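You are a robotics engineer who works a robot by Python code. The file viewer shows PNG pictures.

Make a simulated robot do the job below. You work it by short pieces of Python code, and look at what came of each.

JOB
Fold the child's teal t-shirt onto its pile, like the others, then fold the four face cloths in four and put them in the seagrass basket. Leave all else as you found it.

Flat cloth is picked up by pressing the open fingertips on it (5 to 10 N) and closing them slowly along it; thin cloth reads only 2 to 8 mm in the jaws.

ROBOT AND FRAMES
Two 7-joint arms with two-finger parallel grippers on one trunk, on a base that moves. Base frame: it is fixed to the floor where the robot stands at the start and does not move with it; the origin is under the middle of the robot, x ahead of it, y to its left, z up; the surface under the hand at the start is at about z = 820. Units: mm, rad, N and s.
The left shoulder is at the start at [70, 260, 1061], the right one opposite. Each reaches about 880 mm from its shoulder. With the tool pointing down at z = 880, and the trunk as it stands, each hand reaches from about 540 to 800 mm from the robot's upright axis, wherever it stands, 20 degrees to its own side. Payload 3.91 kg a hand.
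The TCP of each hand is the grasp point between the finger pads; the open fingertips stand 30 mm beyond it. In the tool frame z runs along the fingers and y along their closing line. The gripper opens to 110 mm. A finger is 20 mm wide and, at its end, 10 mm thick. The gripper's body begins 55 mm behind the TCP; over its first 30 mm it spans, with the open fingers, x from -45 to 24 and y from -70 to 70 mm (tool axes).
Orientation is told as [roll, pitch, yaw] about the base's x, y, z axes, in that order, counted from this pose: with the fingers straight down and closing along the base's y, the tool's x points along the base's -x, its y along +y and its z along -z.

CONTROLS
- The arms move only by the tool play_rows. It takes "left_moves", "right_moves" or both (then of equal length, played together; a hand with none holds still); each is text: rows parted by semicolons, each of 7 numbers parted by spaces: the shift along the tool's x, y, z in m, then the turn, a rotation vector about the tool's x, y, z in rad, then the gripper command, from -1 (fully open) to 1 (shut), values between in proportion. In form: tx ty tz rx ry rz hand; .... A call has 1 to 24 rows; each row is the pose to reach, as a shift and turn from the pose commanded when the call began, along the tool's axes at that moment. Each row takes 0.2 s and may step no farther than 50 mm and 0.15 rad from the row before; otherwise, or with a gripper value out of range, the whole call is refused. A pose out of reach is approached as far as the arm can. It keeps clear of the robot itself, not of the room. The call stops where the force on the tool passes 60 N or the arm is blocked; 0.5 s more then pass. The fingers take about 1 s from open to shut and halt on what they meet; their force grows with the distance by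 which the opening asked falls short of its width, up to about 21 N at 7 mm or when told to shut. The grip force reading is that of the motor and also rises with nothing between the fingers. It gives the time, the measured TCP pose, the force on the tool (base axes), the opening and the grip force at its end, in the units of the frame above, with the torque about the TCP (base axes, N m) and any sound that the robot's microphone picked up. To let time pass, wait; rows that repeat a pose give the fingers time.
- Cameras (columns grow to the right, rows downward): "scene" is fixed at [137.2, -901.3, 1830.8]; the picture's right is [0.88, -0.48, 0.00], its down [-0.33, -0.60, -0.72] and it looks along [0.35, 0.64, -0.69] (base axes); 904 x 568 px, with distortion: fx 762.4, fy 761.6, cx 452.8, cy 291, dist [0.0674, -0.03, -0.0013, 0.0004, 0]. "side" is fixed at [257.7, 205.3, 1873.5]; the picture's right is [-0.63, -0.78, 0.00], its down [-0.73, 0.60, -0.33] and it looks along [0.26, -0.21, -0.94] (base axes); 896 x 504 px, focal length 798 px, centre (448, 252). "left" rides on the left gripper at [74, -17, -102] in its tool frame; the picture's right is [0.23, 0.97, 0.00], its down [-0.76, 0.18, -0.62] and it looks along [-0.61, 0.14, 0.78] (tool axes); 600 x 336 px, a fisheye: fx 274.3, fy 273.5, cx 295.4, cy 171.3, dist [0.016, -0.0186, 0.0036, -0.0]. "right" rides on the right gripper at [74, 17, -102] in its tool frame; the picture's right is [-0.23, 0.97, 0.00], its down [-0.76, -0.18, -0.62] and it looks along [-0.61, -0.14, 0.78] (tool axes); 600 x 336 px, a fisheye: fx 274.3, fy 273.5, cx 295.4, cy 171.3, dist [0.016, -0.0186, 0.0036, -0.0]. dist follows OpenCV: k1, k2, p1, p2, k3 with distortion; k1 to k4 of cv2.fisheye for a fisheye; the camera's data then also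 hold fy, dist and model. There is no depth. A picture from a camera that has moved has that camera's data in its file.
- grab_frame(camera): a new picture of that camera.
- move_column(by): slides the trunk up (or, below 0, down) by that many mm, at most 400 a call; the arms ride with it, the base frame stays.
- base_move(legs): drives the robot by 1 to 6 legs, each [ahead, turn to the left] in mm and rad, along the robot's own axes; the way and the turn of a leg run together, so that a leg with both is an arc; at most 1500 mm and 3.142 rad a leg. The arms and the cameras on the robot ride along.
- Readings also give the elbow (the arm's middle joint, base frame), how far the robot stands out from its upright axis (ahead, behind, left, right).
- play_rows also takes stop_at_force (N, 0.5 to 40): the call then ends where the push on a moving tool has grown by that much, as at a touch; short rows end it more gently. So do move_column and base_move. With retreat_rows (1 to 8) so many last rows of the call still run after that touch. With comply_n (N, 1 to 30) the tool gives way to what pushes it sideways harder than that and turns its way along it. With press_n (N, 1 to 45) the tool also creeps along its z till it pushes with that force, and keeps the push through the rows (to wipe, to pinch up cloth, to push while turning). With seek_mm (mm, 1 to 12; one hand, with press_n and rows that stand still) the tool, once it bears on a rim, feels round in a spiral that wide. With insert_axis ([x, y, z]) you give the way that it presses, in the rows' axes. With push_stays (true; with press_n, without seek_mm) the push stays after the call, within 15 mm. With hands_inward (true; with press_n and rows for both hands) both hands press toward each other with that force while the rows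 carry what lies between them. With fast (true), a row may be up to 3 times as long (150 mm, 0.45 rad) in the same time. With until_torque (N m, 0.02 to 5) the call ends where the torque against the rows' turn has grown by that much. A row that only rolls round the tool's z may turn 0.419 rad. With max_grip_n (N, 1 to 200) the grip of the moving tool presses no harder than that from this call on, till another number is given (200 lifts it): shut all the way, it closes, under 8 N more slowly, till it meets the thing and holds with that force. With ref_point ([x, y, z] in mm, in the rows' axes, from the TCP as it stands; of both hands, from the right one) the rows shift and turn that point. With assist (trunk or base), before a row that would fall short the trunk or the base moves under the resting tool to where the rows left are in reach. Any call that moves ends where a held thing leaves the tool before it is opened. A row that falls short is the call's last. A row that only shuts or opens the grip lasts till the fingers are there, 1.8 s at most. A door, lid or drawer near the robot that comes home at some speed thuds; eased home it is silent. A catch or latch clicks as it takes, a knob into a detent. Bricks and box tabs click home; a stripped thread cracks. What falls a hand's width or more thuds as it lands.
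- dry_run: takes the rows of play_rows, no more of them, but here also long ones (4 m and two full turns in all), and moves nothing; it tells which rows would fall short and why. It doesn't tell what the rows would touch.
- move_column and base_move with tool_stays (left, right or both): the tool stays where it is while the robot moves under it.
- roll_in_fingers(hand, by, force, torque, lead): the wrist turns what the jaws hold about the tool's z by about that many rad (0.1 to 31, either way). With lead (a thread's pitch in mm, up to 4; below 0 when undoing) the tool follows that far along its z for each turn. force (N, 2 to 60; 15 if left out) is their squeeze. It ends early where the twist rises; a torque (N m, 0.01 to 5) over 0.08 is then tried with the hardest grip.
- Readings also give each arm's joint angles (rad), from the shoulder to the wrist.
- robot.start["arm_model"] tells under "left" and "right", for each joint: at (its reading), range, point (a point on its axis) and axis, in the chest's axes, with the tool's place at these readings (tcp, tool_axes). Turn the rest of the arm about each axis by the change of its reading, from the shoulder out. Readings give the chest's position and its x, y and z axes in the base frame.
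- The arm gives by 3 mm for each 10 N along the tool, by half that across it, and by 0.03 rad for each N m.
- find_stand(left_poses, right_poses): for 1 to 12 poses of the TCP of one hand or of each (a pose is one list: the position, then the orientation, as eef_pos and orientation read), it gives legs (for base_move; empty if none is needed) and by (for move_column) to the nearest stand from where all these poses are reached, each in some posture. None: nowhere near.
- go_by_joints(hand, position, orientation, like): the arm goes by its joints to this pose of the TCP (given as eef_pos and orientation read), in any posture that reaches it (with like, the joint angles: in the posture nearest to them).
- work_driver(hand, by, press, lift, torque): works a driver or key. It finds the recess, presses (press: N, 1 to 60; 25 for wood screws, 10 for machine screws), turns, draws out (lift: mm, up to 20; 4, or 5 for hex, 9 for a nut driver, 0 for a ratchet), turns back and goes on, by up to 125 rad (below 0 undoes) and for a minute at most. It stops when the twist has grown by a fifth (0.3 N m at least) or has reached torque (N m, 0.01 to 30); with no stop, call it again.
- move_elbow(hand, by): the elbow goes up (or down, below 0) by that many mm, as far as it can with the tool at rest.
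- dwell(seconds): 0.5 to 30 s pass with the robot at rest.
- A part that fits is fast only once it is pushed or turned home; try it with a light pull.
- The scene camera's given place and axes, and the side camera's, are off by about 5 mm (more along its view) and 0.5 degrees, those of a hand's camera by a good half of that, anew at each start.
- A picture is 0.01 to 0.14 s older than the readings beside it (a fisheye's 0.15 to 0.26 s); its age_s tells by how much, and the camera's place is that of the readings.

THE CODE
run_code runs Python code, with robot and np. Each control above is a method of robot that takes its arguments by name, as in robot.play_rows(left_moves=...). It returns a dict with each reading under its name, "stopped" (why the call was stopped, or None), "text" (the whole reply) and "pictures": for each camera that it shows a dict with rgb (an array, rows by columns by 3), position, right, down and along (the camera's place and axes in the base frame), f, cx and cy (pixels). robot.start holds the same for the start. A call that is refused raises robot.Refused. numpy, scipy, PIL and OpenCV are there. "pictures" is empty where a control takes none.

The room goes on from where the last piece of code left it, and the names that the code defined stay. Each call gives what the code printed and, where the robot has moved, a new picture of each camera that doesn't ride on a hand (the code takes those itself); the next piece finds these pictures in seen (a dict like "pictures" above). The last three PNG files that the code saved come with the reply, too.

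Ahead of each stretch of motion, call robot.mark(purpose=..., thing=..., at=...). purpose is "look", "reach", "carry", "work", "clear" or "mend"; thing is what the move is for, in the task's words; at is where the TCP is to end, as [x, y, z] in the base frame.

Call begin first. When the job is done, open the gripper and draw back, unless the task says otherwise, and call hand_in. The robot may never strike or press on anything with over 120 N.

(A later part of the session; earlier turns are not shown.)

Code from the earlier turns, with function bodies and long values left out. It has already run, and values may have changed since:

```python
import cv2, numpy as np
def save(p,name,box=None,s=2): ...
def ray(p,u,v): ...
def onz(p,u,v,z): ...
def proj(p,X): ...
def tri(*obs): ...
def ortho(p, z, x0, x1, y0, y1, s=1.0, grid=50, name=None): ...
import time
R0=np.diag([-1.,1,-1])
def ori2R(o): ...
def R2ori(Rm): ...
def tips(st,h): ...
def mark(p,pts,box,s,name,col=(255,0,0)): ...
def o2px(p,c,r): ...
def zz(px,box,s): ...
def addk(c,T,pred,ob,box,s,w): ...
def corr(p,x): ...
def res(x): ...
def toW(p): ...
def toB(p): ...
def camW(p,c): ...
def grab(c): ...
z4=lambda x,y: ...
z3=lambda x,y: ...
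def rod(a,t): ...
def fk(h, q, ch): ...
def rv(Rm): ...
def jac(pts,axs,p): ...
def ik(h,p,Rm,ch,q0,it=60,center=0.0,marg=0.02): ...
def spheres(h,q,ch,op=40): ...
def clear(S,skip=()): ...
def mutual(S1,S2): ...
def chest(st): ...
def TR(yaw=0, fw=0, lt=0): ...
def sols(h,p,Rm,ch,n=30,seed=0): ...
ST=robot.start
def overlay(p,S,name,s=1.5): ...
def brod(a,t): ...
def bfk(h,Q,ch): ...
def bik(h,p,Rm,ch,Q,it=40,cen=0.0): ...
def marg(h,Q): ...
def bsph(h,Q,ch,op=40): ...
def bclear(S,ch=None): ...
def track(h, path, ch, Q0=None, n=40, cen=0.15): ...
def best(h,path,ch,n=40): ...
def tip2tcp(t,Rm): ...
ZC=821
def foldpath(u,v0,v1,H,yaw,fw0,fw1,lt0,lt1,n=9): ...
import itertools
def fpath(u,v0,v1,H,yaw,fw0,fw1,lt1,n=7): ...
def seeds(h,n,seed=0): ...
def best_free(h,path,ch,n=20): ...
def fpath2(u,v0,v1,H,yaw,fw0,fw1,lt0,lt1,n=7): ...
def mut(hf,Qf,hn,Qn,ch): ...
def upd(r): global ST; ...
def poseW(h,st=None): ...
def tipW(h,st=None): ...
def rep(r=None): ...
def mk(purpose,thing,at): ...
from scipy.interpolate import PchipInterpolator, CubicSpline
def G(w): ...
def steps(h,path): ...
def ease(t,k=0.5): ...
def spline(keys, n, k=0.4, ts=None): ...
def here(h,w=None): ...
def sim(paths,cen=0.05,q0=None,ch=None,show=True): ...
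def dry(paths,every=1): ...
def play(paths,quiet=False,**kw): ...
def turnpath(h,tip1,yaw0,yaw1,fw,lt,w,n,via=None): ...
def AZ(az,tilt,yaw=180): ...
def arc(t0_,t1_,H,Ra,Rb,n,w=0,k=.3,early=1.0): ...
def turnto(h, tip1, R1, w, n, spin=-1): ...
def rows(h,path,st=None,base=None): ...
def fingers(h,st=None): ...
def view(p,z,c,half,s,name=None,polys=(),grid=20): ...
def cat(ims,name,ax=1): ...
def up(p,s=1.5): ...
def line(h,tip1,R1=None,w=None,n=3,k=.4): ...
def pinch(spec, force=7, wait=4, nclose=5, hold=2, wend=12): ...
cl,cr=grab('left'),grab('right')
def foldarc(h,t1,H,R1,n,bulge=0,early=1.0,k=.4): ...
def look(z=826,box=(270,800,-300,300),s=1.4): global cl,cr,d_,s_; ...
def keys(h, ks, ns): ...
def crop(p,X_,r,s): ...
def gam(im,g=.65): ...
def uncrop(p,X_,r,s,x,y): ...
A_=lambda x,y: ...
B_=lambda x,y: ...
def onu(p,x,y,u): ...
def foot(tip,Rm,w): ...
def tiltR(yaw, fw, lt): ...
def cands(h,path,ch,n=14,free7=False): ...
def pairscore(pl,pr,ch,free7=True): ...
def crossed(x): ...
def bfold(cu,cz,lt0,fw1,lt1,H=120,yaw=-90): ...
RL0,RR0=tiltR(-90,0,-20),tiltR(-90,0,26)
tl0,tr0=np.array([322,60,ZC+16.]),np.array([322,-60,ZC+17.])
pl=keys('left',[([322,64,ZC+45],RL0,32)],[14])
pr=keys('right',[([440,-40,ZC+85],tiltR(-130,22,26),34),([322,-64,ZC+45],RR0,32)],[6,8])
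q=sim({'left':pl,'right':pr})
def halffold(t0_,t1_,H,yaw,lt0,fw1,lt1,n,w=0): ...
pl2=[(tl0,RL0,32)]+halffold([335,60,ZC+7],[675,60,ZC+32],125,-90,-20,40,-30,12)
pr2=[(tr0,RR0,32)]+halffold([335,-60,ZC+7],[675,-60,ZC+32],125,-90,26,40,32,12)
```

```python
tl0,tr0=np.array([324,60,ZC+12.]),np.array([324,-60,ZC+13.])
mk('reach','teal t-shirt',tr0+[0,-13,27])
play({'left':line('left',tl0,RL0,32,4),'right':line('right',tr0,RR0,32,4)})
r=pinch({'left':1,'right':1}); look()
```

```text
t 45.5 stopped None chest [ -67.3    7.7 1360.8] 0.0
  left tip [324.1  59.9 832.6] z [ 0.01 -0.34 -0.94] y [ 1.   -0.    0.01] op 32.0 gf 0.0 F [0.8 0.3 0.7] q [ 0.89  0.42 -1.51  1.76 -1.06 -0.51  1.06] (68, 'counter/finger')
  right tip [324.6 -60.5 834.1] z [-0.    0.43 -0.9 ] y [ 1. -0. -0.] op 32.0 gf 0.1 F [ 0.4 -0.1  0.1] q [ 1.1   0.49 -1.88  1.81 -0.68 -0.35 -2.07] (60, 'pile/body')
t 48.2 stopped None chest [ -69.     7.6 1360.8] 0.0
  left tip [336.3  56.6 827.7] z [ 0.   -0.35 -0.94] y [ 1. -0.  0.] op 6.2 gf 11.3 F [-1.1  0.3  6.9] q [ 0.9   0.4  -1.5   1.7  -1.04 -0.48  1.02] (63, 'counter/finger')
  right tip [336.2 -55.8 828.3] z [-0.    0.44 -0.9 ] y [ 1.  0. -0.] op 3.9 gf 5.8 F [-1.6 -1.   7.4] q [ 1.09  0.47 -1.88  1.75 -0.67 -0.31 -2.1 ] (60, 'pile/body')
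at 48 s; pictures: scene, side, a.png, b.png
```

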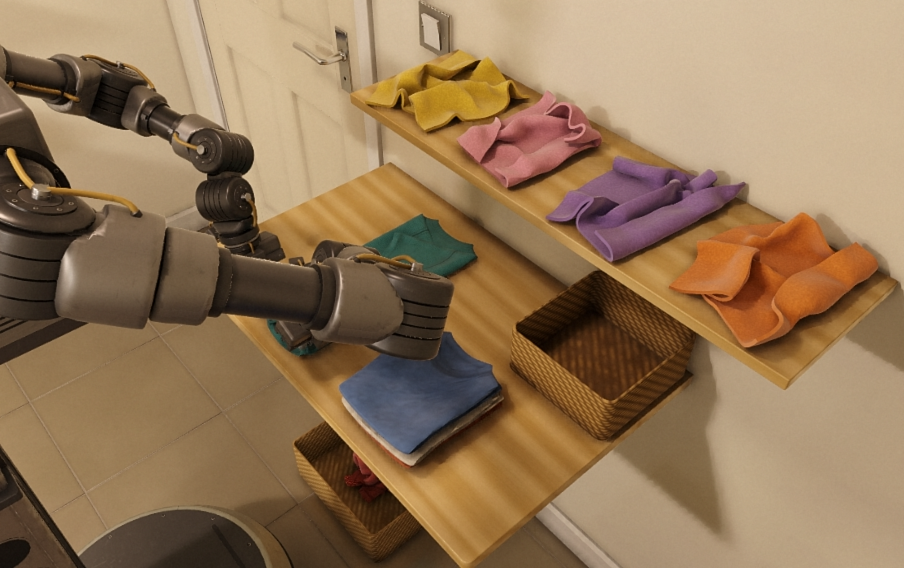

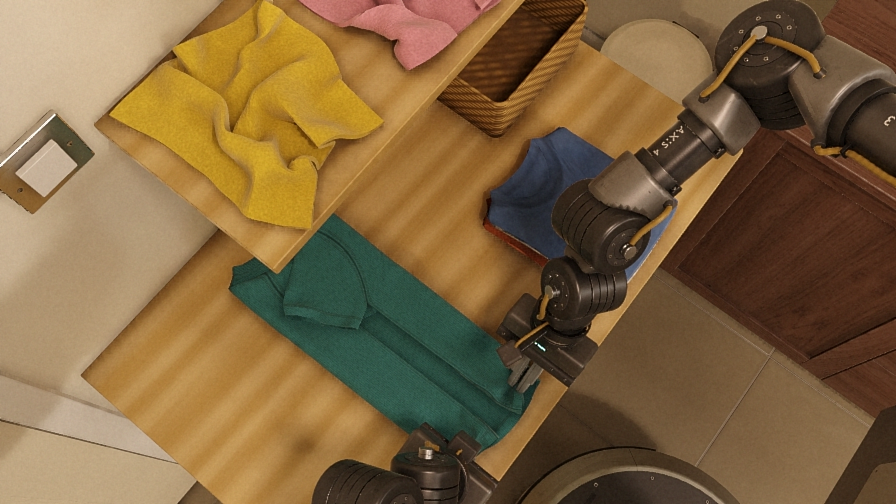

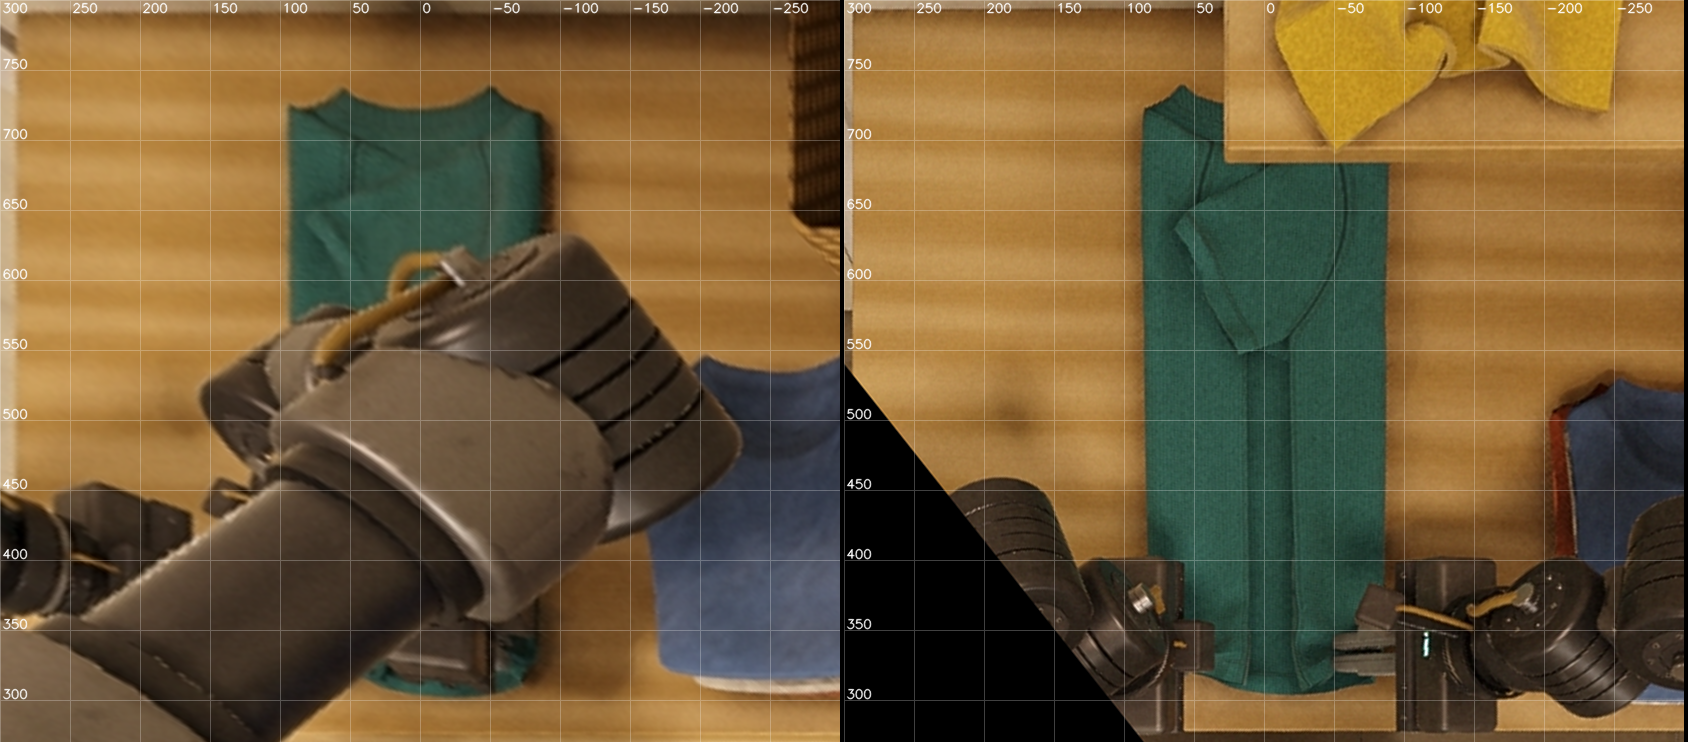

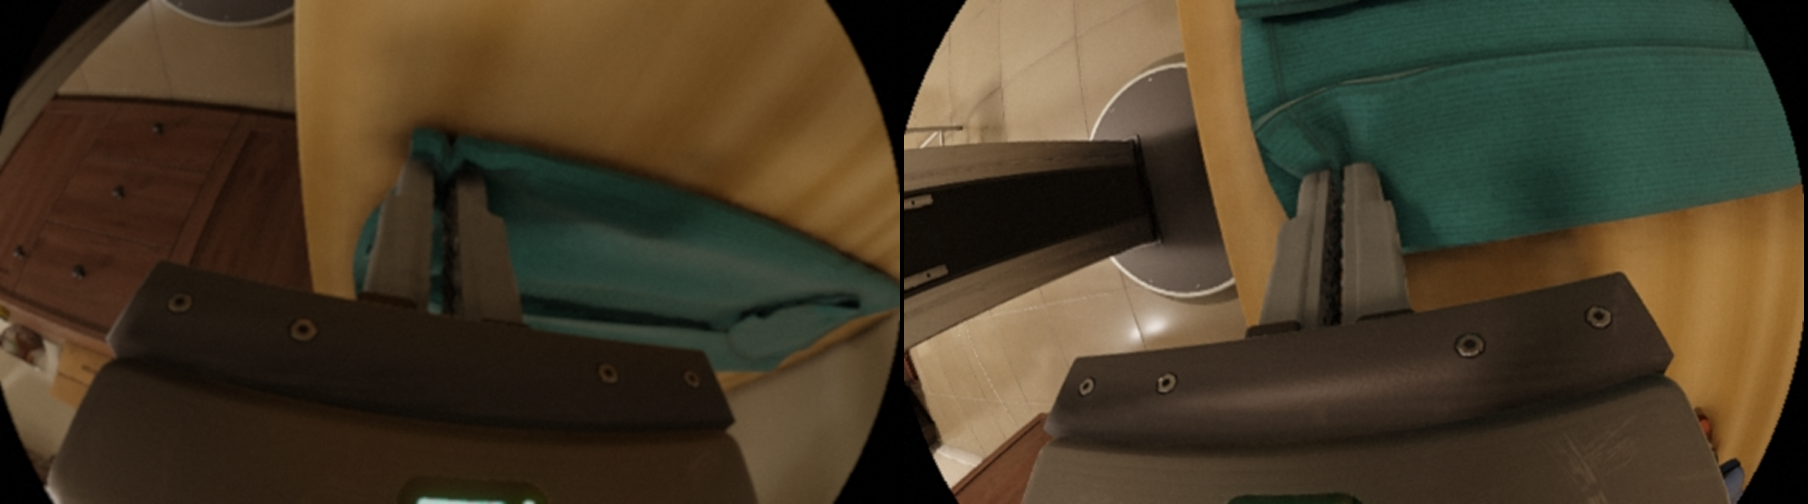

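```python
def halffold(h,t1_,H,yaw,lt0,fwm,fw1,lt1,n):
    out=[]; t0_=tipW(h); t1_=np.array(t1_,float)
    for t in ease(np.arange(1,n+1)/n,.4):
        a=np.pi*t; p=t0_+(t1_-t0_)*(1-np.cos(a))/2; p[2]+=H*np.sin(a)*(1-.25*t)
        out.append((p,tiltR(yaw,np.interp(t,[0,.15,.65,.8,1],[0,0,fwm,fwm,fw1]),np.interp(t,[0,.6,1],[lt0,lt1,lt1])),0))
    return out
pl=halffold('left',[673,60,ZC+36],135,-90,-20,42,40,-28,19); pr=halffold('right',[673,-60,ZC+36],135,-90,26,47,42,34,19)
print(steps('left',pl),steps('right',pr)); q=sim({'left':pl,'right':pr}); dry({'left':pl,'right':pr})
print([clear(bsph('right',qq[None],chest(ST))[0]) for qq in q['right']])
```

```text
(np.float64(31.1), np.float64(0.087)) (np.float64(30.9), np.float64(0.098))
left end q [ 1.03  0.16 -1.54  0.8  -0.33 -0.22  0.32] margin 0.34 at 3 clear 59.0 18 (59, 'counter/body') err 0.0 at 18
right end q [ 1.1   0.21 -1.83  0.83 -0.15 -0.08 -2.58] margin 0.41 at 14 clear 45.0 18 (45, 'counter/body') err 0.0 at 18
 mutual (83, 'body/cam')
dry: every row is in reach
[(67, 'pile/body'), (76, 'pile/body'), (88, 'pile/body'), (101, 'pile/body'), (112, 'pile/body'), (119, 'shelf/w5'), (113, 'shelf/w5'), (106, 'shelf/w5'), (97, 'shelf/w5'), (86, 'shelf/body'), (81, 'shelf/w5'), (76, 'shelf/w6'), (60, 'shelf/w6'), (55, 'shelf/w6'), (53, 'shelf/w5'), (53, 'shelf/w5'), (57, 'shelf/w5'), (55, 'counter/body'), (45, 'counter/body')]
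at 48 s; pictures: scene, side
```

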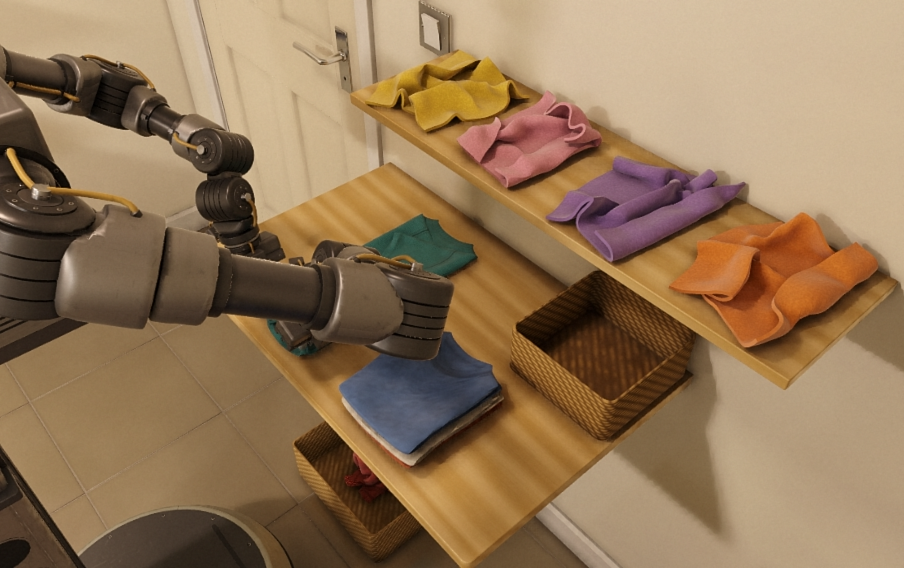

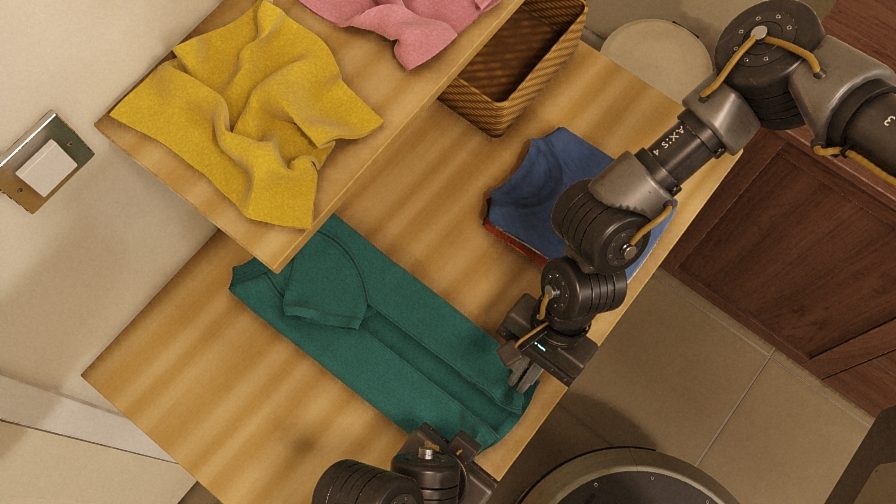

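```python
mk('work','teal t-shirt',[650,-75,ZC+56])
r=play({'left':pl,'right':pr}); look(z=835)
```

```text
t 52.5 stopped None chest [ -67.4    7.7 1361.5] 0.0
  left tip [673.1  60.8 855.3] z [ 0.6  -0.38 -0.71] y [0.79 0.13 0.6 ] op 4.9 gf 21.1 F [ 0.3 -0.1  1.1] q [ 1.    0.17 -1.48  0.8  -0.34 -0.24  0.26] (58, 'counter/body')
  right tip [674.2 -61.8 855.3] z [ 0.6   0.44 -0.66] y [ 0.78 -0.17  0.6 ] op 3.6 gf 5.0 F [ 0.3 -0.1  0. ] q [ 1.08  0.22 -1.8   0.83 -0.16 -0.09 -2.61] (43, 'counter/body')
at 53 s; pictures: scene, side, a.png, b.png
```

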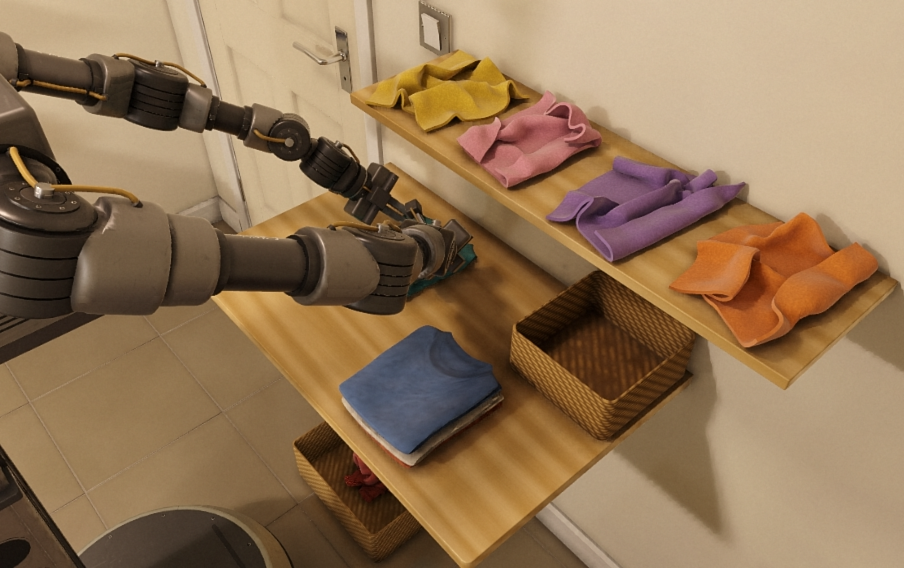

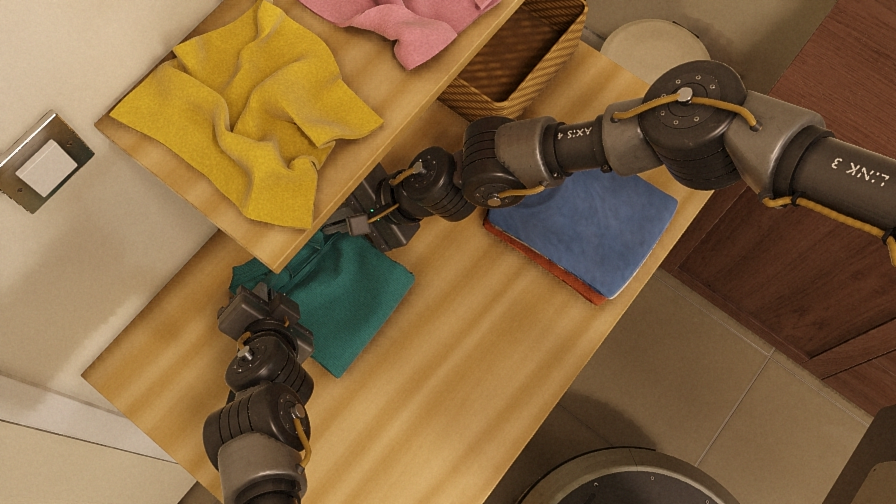

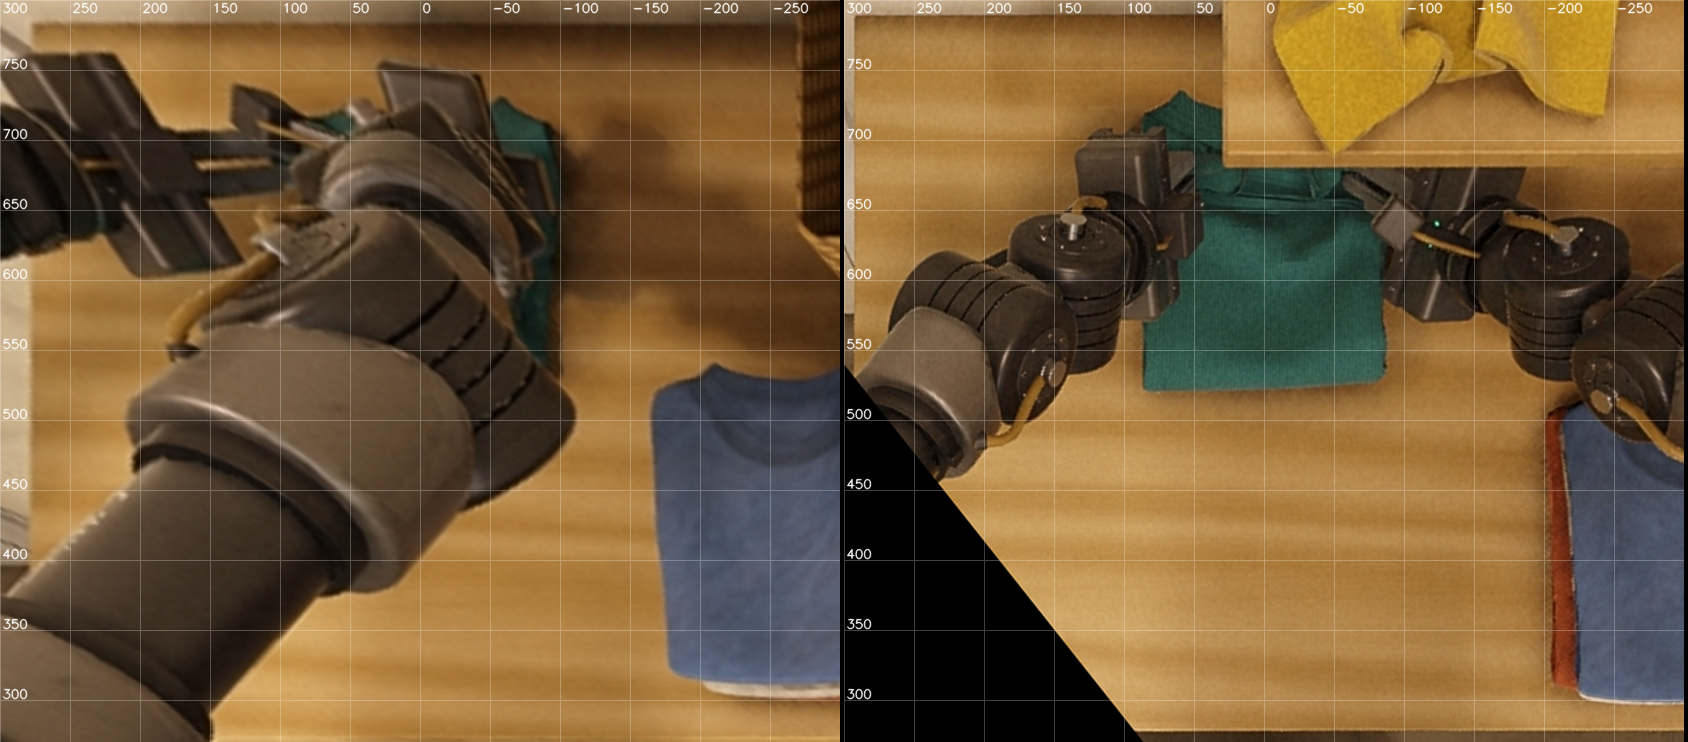

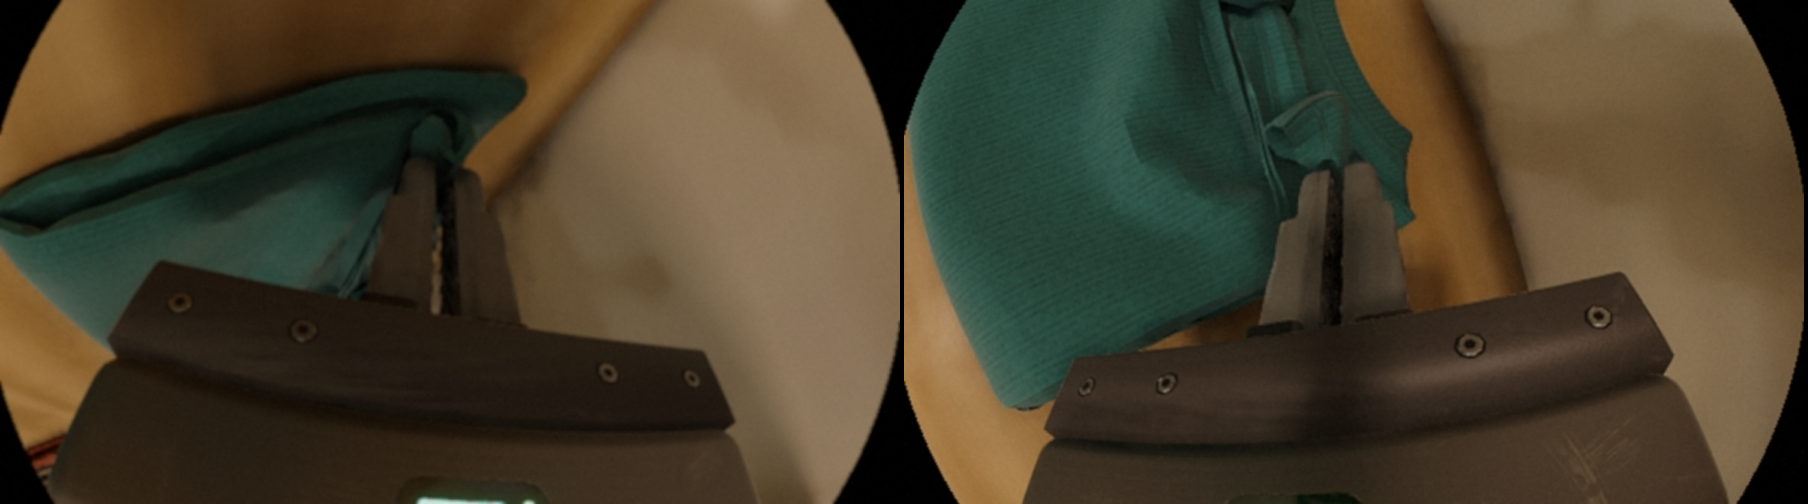

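```python
RL1,RR1=tiltR(-90,0,-24),tiltR(-90,0,38)
pl=keys('left',[([676,60,ZC+38],None,24),([715,60,ZC+38],tiltR(-90,43,-28),24),([670,62,ZC+70],tiltR(-90,38,-30),30),([560,62,ZC+72],tiltR(-90,12,-30),44),([528,60,ZC+50],RL1,44)],[2,3,3,4,3])
pr=keys('right',[([677,-60,ZC+38],None,24),([715,-60,ZC+38],tiltR(-90,45,34),24),([670,-62,ZC+70],tiltR(-90,43,36),30),([560,-62,ZC+72],tiltR(-90,20,40),44),([533,-60,ZC+50],RR1,44)],[2,3,3,4,3])
print(steps('left',pl),steps('right',pr)); q=sim({'left':pl,'right':pr}); dry({'left':pl,'right':pr})
for h in q: print([clear(bsph(h,qq[None],chest(ST))[0]) for qq in q[h]])
ch=chest(ST)
for az in(90,75,60):
  for ti in(30,38):
    Rm=AZ(az,ti); Q,e=bik('right',tip2tcp([540,-60,ZC+12],Rm),Rm,ch,q['right'][-1:].copy(),it=30); S=bsph('right',Q,ch)[0]
    print(az,ti,Q[0],clear(S,skip=('pile','counter')),clear(S,skip=('shelf','counter')))
```

```text
(np.float64(29.2), np.float64(0.107)) (np.float64(30.1), np.float64(0.102))
left end q [ 1.12  0.2  -1.42  0.93 -1.09 -0.04  0.6 ] margin 0.34 at 4 clear 56.0 4 (56, 'counter/body') err 0.0 at 4
right end q [ 1.22  0.32 -1.86  1.03 -0.6   0.4  -2.33] margin 0.4 at 4 clear 10.0 14 (10, 'shelf/w5') err 0.0 at 4
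 mutual (93, 'body/cam')
dry: every row is in reach
[(60, 'counter/body'), (61, 'counter/body'), (59, 'counter/body'), (58, 'counter/body'), (56, 'counter/body'), (67, 'counter/body'), (84, 'counter/body'), (83, 'shelf/w6'), (77, 'shelf/w6'), (74, 'shelf/w6'), (74, 'shelf/w6'), (74, 'shelf/w6'), (68, 'shelf/w6'), (65, 'shelf/w6'), (62, 'shelf/w5')]
[(45, 'counter/body'), (47, 'counter/body'), (45, 'counter/body'), (44, 'counter/body'), (43, 'counter/body'), (51, 'counter/body'), (48, 'shelf/w5'), (46, 'shelf/w5'), (38, 'shelf/w5'), (37, 'shelf/w5'), (38, 'shelf/w5'), (35, 'shelf/w5'), (25, 'shelf/w5'), (17, 'shelf/w5'), (10, 'shelf/w5')]
90 30 [ 1.21  0.19 -1.94  0.85 -0.65  0.38 -2.34] (21, 'shelf/w5') (51, 'pile/body')
90 38 [ 1.16  0.23 -1.9   0.82 -0.56  0.49 -2.39] (42, 'shelf/w5') (37, 'pile/body')
75 30 [ 1.16  0.29 -1.81  1.05 -0.62  0.11 -2.13] (38, 'shelf/w5') (53, 'pile/body')
75 38 [ 1.1   0.35 -1.76  1.06 -0.51  0.18 -2.19] (63, 'shelf/w5') (39, 'pile/body')
60 30 [ 1.1   0.34 -1.71  1.18 -0.62 -0.14 -1.92] (57, 'shelf/w5') (44, 'pile/body')
60 38 [ 1.03  0.41 -1.66  1.23 -0.46 -0.11 -2.01] (88, 'shelf/w5') (29, 'pile/body')
at 53 s; pictures: scene, side
```

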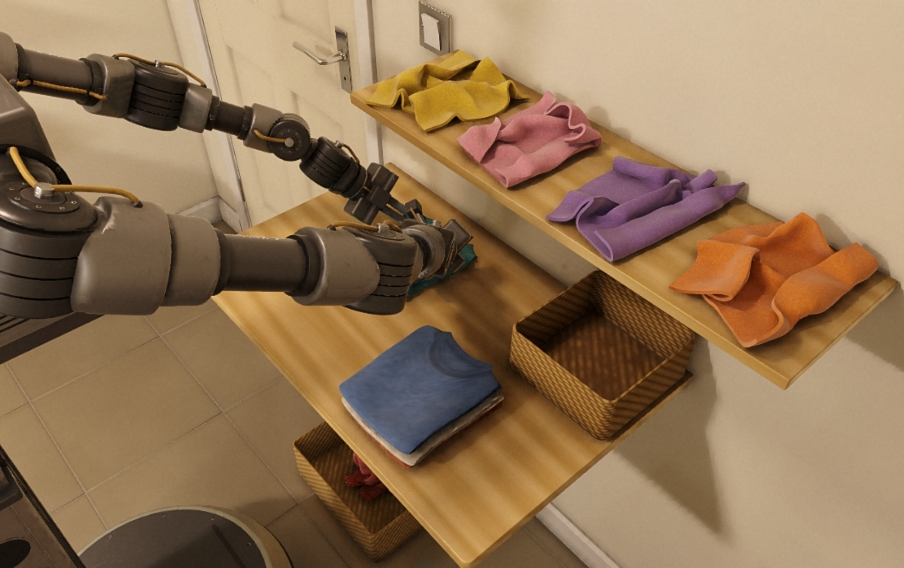

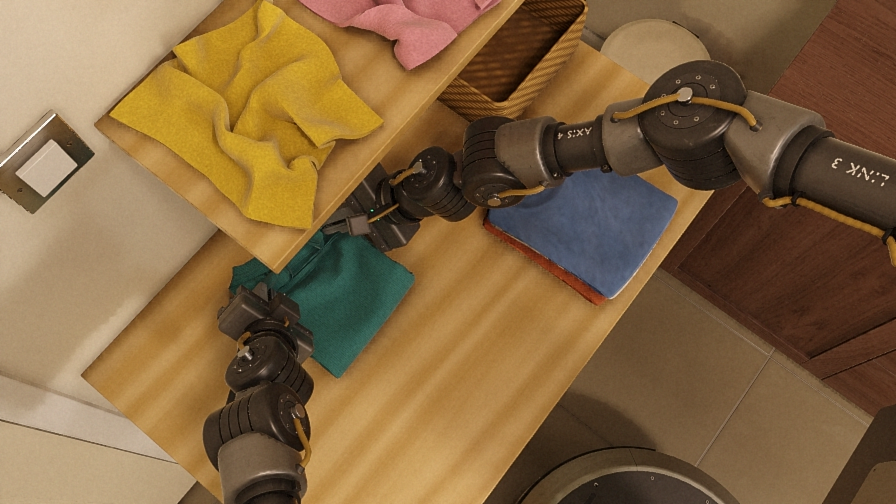

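```python
RL1,RR1=tiltR(-90,8,-24),tiltR(-100,15,34)
pl=keys('left',[([676,60,ZC+38],None,24),([715,60,ZC+38],tiltR(-90,43,-28),24),([670,62,ZC+70],tiltR(-90,38,-30),30),([560,62,ZC+72],tiltR(-90,20,-28),46),([522,60,ZC+55],RL1,46)],[2,3,3,4,3])
pr=keys('right',[([677,-60,ZC+38],None,24),([715,-60,ZC+38],tiltR(-90,45,34),24),([670,-62,ZC+70],tiltR(-90,44,36),30),([560,-62,ZC+72],tiltR(-95,28,38),46),([526,-60,ZC+55],RR1,46)],[2,3,3,4,3])
print(steps('left',pl),steps('right',pr)); q=sim({'left':pl,'right':pr}); dry({'left':pl,'right':pr})
mk('clear','teal t-shirt',[520,-75,ZC+80])
r=play({'left':pl,'right':pr}); look(z=835)
```

```text
(np.float64(29.5), np.float64(0.074)) (np.float64(30.0), np.float64(0.082))
left end q [ 1.07  0.3  -1.38  1.19 -1.   -0.23  0.67] margin 0.34 at 4 clear 56.0 4 (56, 'counter/body') err 0.0 at 4
right end q [ 1.18  0.44 -1.78  1.35 -0.53 -0.04 -2.17] margin 0.4 at 4 clear 43.0 4 (43, 'counter/body') err 0.0 at 4
 mutual (93, 'body/cam')
dry: every row is in reach
t 56.2 stopped None chest [ -67.1    7.6 1360. ] 0.0
  left tip [522.7  60.  875.8] z [ 0.13 -0.4  -0.91] y [0.99 0.03 0.13] op 45.9 gf 0.0 F [0.8 0.6 0.2] q [ 1.07  0.3  -1.38  1.19 -1.01 -0.24  0.68] (68, 'shelf/w6')
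  right tip [526.6 -61.2 875.9] z [ 0.21  0.55 -0.81] y [ 0.97 -0.21  0.11] op 45.6 gf 0.0 F [-0.1 -0.7 -0.7] q [ 1.16  0.44 -1.72  1.34 -0.57 -0.05 -2.2 ] (42, 'shelf/w5')
at 56 s; pictures: scene, side, a.png, b.png
```

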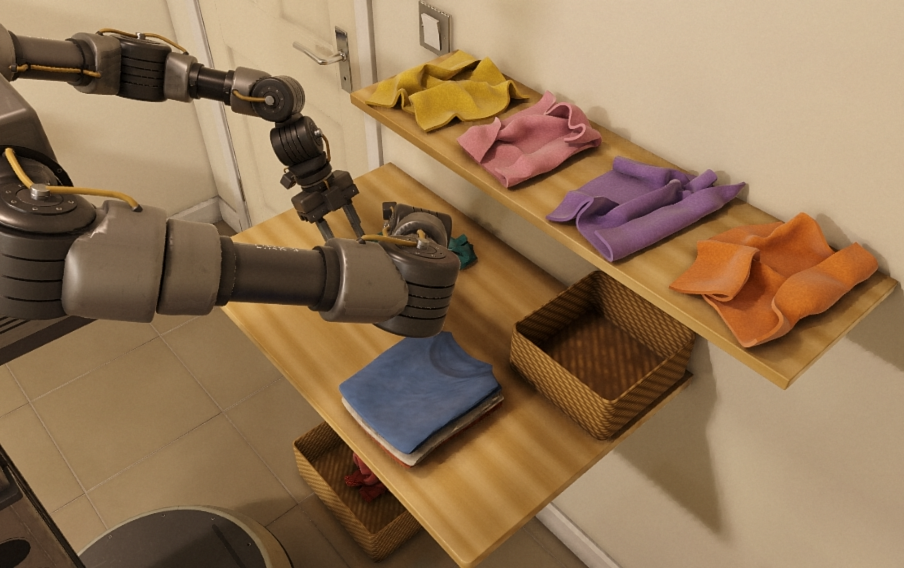

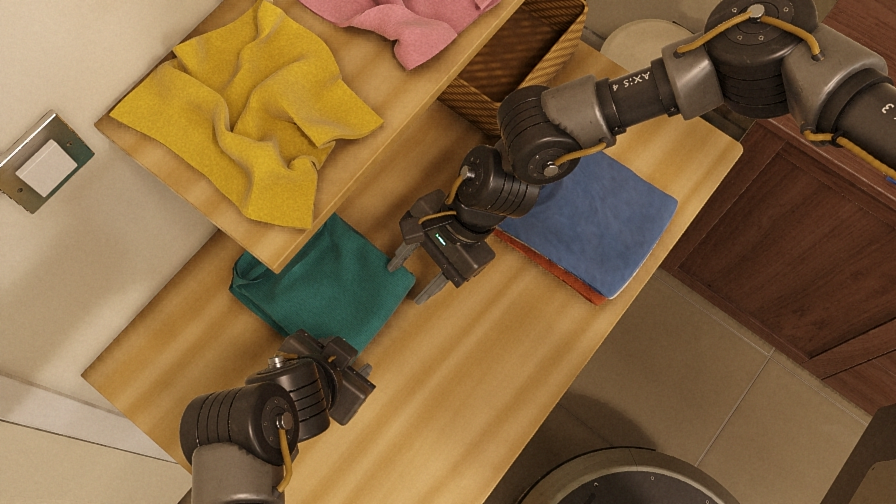

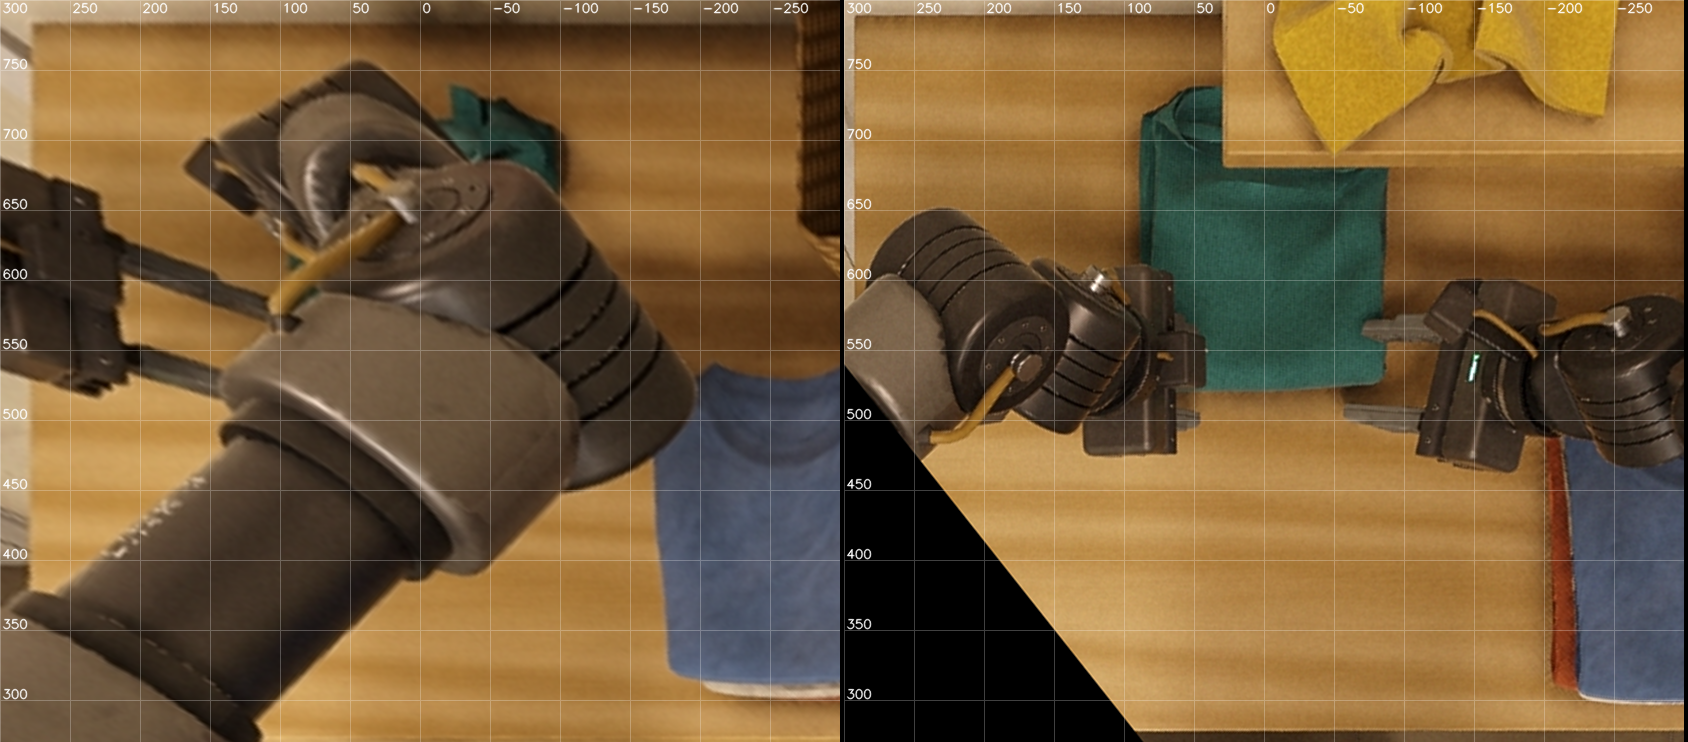

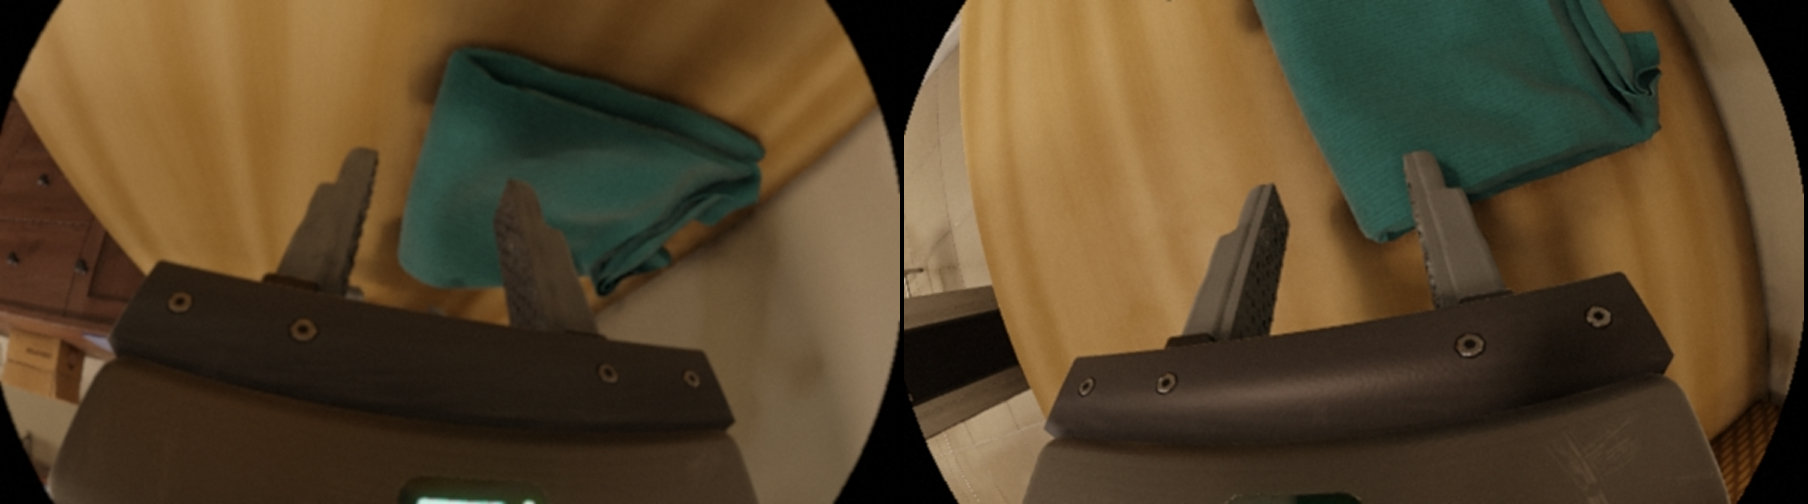

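```python
cat([gam(crop(cl,[660,30,840],110,3.2)),gam(crop(cr,[690,-40,840],110,3.2))],'a.png')
tl1,tr1=np.array([531,60,ZC+10.]),np.array([536,-58,ZC+11.])
cat([gam(view(cl,835,tl1+[30,-20,0],100,3.5,polys=foot(tl1,RL1,46))),gam(view(cr,835,tr1+[30,20,0],100,3.5,polys=foot(tr1,RR1,46)))],'c.png');
```

```text
at 56 s; pictures: a.png, c.png
```

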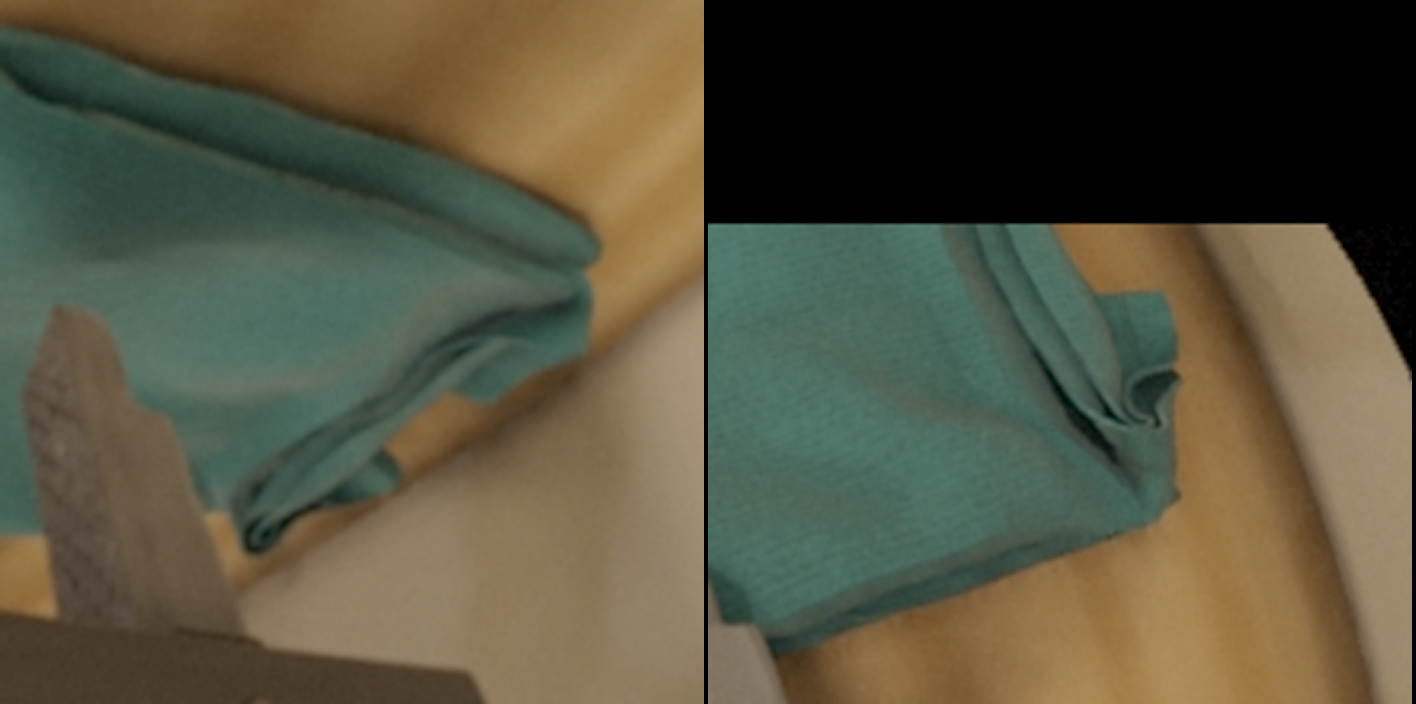

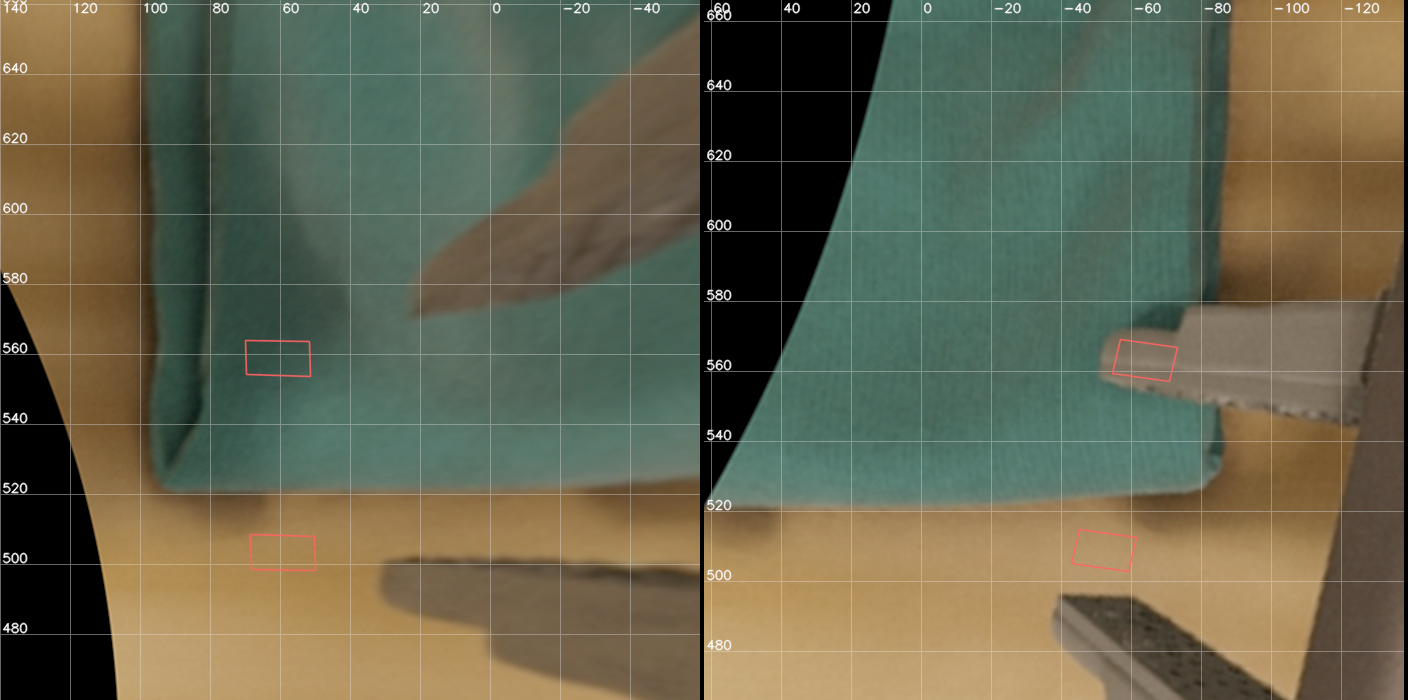

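```python
def btiltR(yaw,fw,lt):
    d=np.stack([np.tan(np.radians(fw)),np.tan(np.radians(lt)),-np.ones_like(fw)],-1); d/=np.linalg.norm(d,axis=-1,keepdims=True)
    ax=np.cross([0,0,-1.],d); n=np.linalg.norm(ax,axis=-1,keepdims=True)
    return brod(ax/np.maximum(n,1e-9),np.arccos(-d[...,2]))@brod(np.tile([0,0,1.],(len(fw),1)),np.radians(yaw))@R0
def bscore(paths,ch,q0,cen=.05,op=14):
    # paths: hand -> (tips N,T,3 ; R N,T,3,3)
    S={};sc_=[];Qs={}
    for h,(P,Rm) in paths.items():
        Q=np.tile(q0[h],(len(P),1)); M=[];C=[];E=[];S[h]=[];Qs[h]=[]
        for t in range(P.shape[1]):
            Q,e=bik(h,P[:,t]-30*Rm[:,t,:,2],Rm[:,t],ch,Q,it=7,cen=cen); s=bsph(h,Q,ch,op); S[h].append(s); Qs[h].append(Q)
            M.append(marg(h,Q));C.append(bclear(s,ch));E.append(e)
        sc_+=[np.min(M,0)*2-np.maximum(np.max(E,0)-2,0)/50,np.min(C,0)/100]
    if len(S)==2:
        sc_.append(np.min([(np.linalg.norm(A[:,:,None,:3]-B[:,None,:,:3],axis=3)-A[:,:,None,3]-B[:,None,:,3]).min((1,2)) for A,B in zip(S['left'],S['right'])],0)/100)
    return np.array(sc_).T,{h:np.stack(v,1) for h,v in Qs.items()}
# lift first
RL1,RR1=tiltR(-90,8,-24),tiltR(-100,15,34); RLh,RRh=tiltR(-90,12,-25),tiltR(-95,22,34)
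ch0=chest(ST)
pl=spline([(np.array([545,58,830.]),RL1,0),(np.array([478,58,960.]),tiltR(-90,18,-25),0),(np.array([400,58,1065.]),RLh,0)],12)
pr=spline([(np.array([547,-58,830.]),RR1,0),(np.array([478,-58,960.]),tiltR(-97,26,34),0),(np.array([400,-58,1065.]),RRh,0)],12)
q=sim({'left':pl,'right':pr}); qh={h:q[h][-1] for h in q}
def turnplan(X,ch,dz,T=(5,4,4),sep=58):
    N=len(X); hd=np.degrees(ch[3]); Rh=rod((0,0,1),ch[3]); c0=Rh@(np.array([400,0,1065.])-ch0[:3])+ch[:3]
    def f0(Rm):
        z=(Rh@Rm)[:,2]; return np.degrees(np.arctan2(z[:2],-z[2]))
    K=np.zeros((N,4,10))  # cu,cv,cz,phi, fl,ll,fr,lr, yl,yr
    K[:,0]=[*c0,hd,*f0(RLh),*f0(RRh),-90+hd,-95+hd]
    K[:,1,:2]=X[:,:2];K[:,1,2]=1115;K[:,1,3]=-120;K[:,1,4:8]=X[:,2:6];K[:,1,8:]=(-210,-215)
    K[:,2,:4]=[508,-294,1090,-180];K[:,2,4:8]=X[:,6:10];K[:,2,8:]=-270+X[:,14:16]
    K[:,3,:4]=[322,-294,898,-180];K[:,3,4:8]=X[:,10:14];K[:,3,8:]=-270+X[:,14:16]
    ts=np.r_[0,np.cumsum(T)]; Z=PchipInterpolator(ts,K,axis=1)(np.arange(1,ts[-1]+1)); out={}
    for h,s,i,j in(('left',1,4,8),('right',-1,6,9)):
        ph=np.radians(Z[...,3]); P=Z[...,:3]+s*sep*np.stack([-np.sin(ph),np.cos(ph),0*ph],-1)
        out[h]=(P,btiltR(Z[...,j].ravel(),Z[...,i].ravel(),Z[...,i+1].ravel()).reshape(N,-1,3,3))
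    return out
def cem(f,mu,sg,n=150,it=14,seed=0):
    rs=np.random.RandomState(seed); mu=np.array(mu,float); sg=np.array(sg,float); bst=(-1e9,)
    for g in range(it):
        Xs=mu+sg*rs.randn(n,len(mu)); Xs[0]=mu; F,det=f(Xs); i=np.argsort(-F)[:max(8,n//8)]
        if F[i[0]]>bst[0]: bst=(F[i[0]],Xs[i[0]].copy(),det[i[0]])
        mu=Xs[i].mean(0); sg=.55*sg+.45*Xs[i].std(0)
    return bst
t0=time.time(); BEST={}
for st_ in((13,8,1411,-48),(8,-25,1411,-48),(-20,8,1411,-45),(13,8,1411,-55)):
    ch=np.array([*st_[:3],np.radians(st_[3])])
    def f(Xs):
        s,_=bscore(turnplan(Xs,ch,50),ch,qh); return np.minimum(s,.45).min(1)+.1*np.minimum(s,.5).mean(1)-np.abs(Xs[:,14:]).sum(1)/1500+Xs[:,10]/1000,s
    b=cem(f,[400,-320,0,-15,40,0,25,-6,43,-30,-17,-2,40,-20,0,0],[30,30]+[10]*12+[8,8]); BEST[st_]=b
    print(st_,round(b[0],2),b[1].round(),b[2])
print(time.time()-t0)
```

```text
left end q [ 1.38  0.47 -1.41  2.11 -1.28 -0.31  1.54] margin 0.18 at 10 clear 70.0 3 (70, 'shelf/w6') err 0.0 at 10
right end q [ 1.46  0.63 -1.67  2.24 -0.87 -0.49 -1.66] margin 0.27 at 11 clear 52.0 0 (52, 'pile/body') err 0.0 at 11
 mutual (110, 'body/cam')
(13, 8, 1411, -48) 0.42 [ 400. -406.   -2.   -9.   44.   12.   28.    2.   68.  -42.   -4.   -1.   39.  -24.    0.  -12.] [0.39 0.39 0.44 0.6  0.45]
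(8, -25, 1411, -48) 0.4 [ 394. -427.   -4.   -8.   42.   13.   27.    3.   68.  -31.    1.   -3.   42.  -21.   -1.  -14.] [0.37 0.37 0.4  0.49 0.42]
(-20, 8, 1411, -45) 0.46 [ 389. -429.    1.  -13.   44.   11.   30.    1.   74.  -34.    4.   -3.   42.  -21.    4.  -15.] [0.42 0.42 0.67 0.58 0.42]
(13, 8, 1411, -55) 0.39 [ 393. -436.   -6.   -4.   34.    6.   27.   -1.   74.  -27.    6.    6.   44.  -11.    2.  -15.] [0.35 0.36 0.54 0.67 0.4 ]
12.294012069702148
at 56 s; pictures: none, as the robot has not moved
```

```python
for st_ in((-67,8,1361,-45),(-67,8,1361,-40),(-30,-7,1361,-45),(-20,-10,1411,-45)):
    ch=np.array([*st_[:3],np.radians(st_[3])])
    def f(Xs):
        s,_=bscore(turnplan(Xs,ch,0),ch,qh); return np.minimum(s,.36).min(1)+.1*np.minimum(s,.5).mean(1)-np.abs(Xs[:,14:]).sum(1)/1500+Xs[:,10]/1000-np.maximum(np.abs(Xs[:,2:14])-45,0).sum(1)/300,s
    b=cem(f,[390,-400,0,-12,44,10,28,0,55,-34,0,-2,40,-20,0,-10],[30,30]+[10]*12+[8,8],it=16); BEST[st_]=b
    print(st_,round(b[0],2),b[1].round(),b[2])
```

```text
(-67, 8, 1361, -45) 0.36 [ 384. -392.   -5.  -14.   44.   10.   28.    6.   56.  -24.   14.   -1.   42.  -29.   -0.  -21.] [0.39 0.37 0.37 0.59 0.37]
(-67, 8, 1361, -40) 0.35 [ 377. -404.   -4.  -23.   44.   13.   28.    0.   58.  -34.    9.   -7.   45.  -35.    2.  -16.] [0.41 0.38 0.38 0.49 0.37]
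(-30, -7, 1361, -45) 0.36 [ 391. -435.   -5.  -10.   43.   15.   28.    6.   57.  -27.   10.   -1.   44.  -29.    0.  -19.] [0.39 0.38 0.36 0.51 0.38]
(-20, -10, 1411, -45) 0.37 [ 386. -439.   -3.   -7.   43.   15.   28.    7.   54.  -28.   11.   -4.   39.  -28.   -0.  -16.] [0.38 0.37 0.36 0.53 0.36]
at 56 s; pictures: none, as the robot has not moved
```

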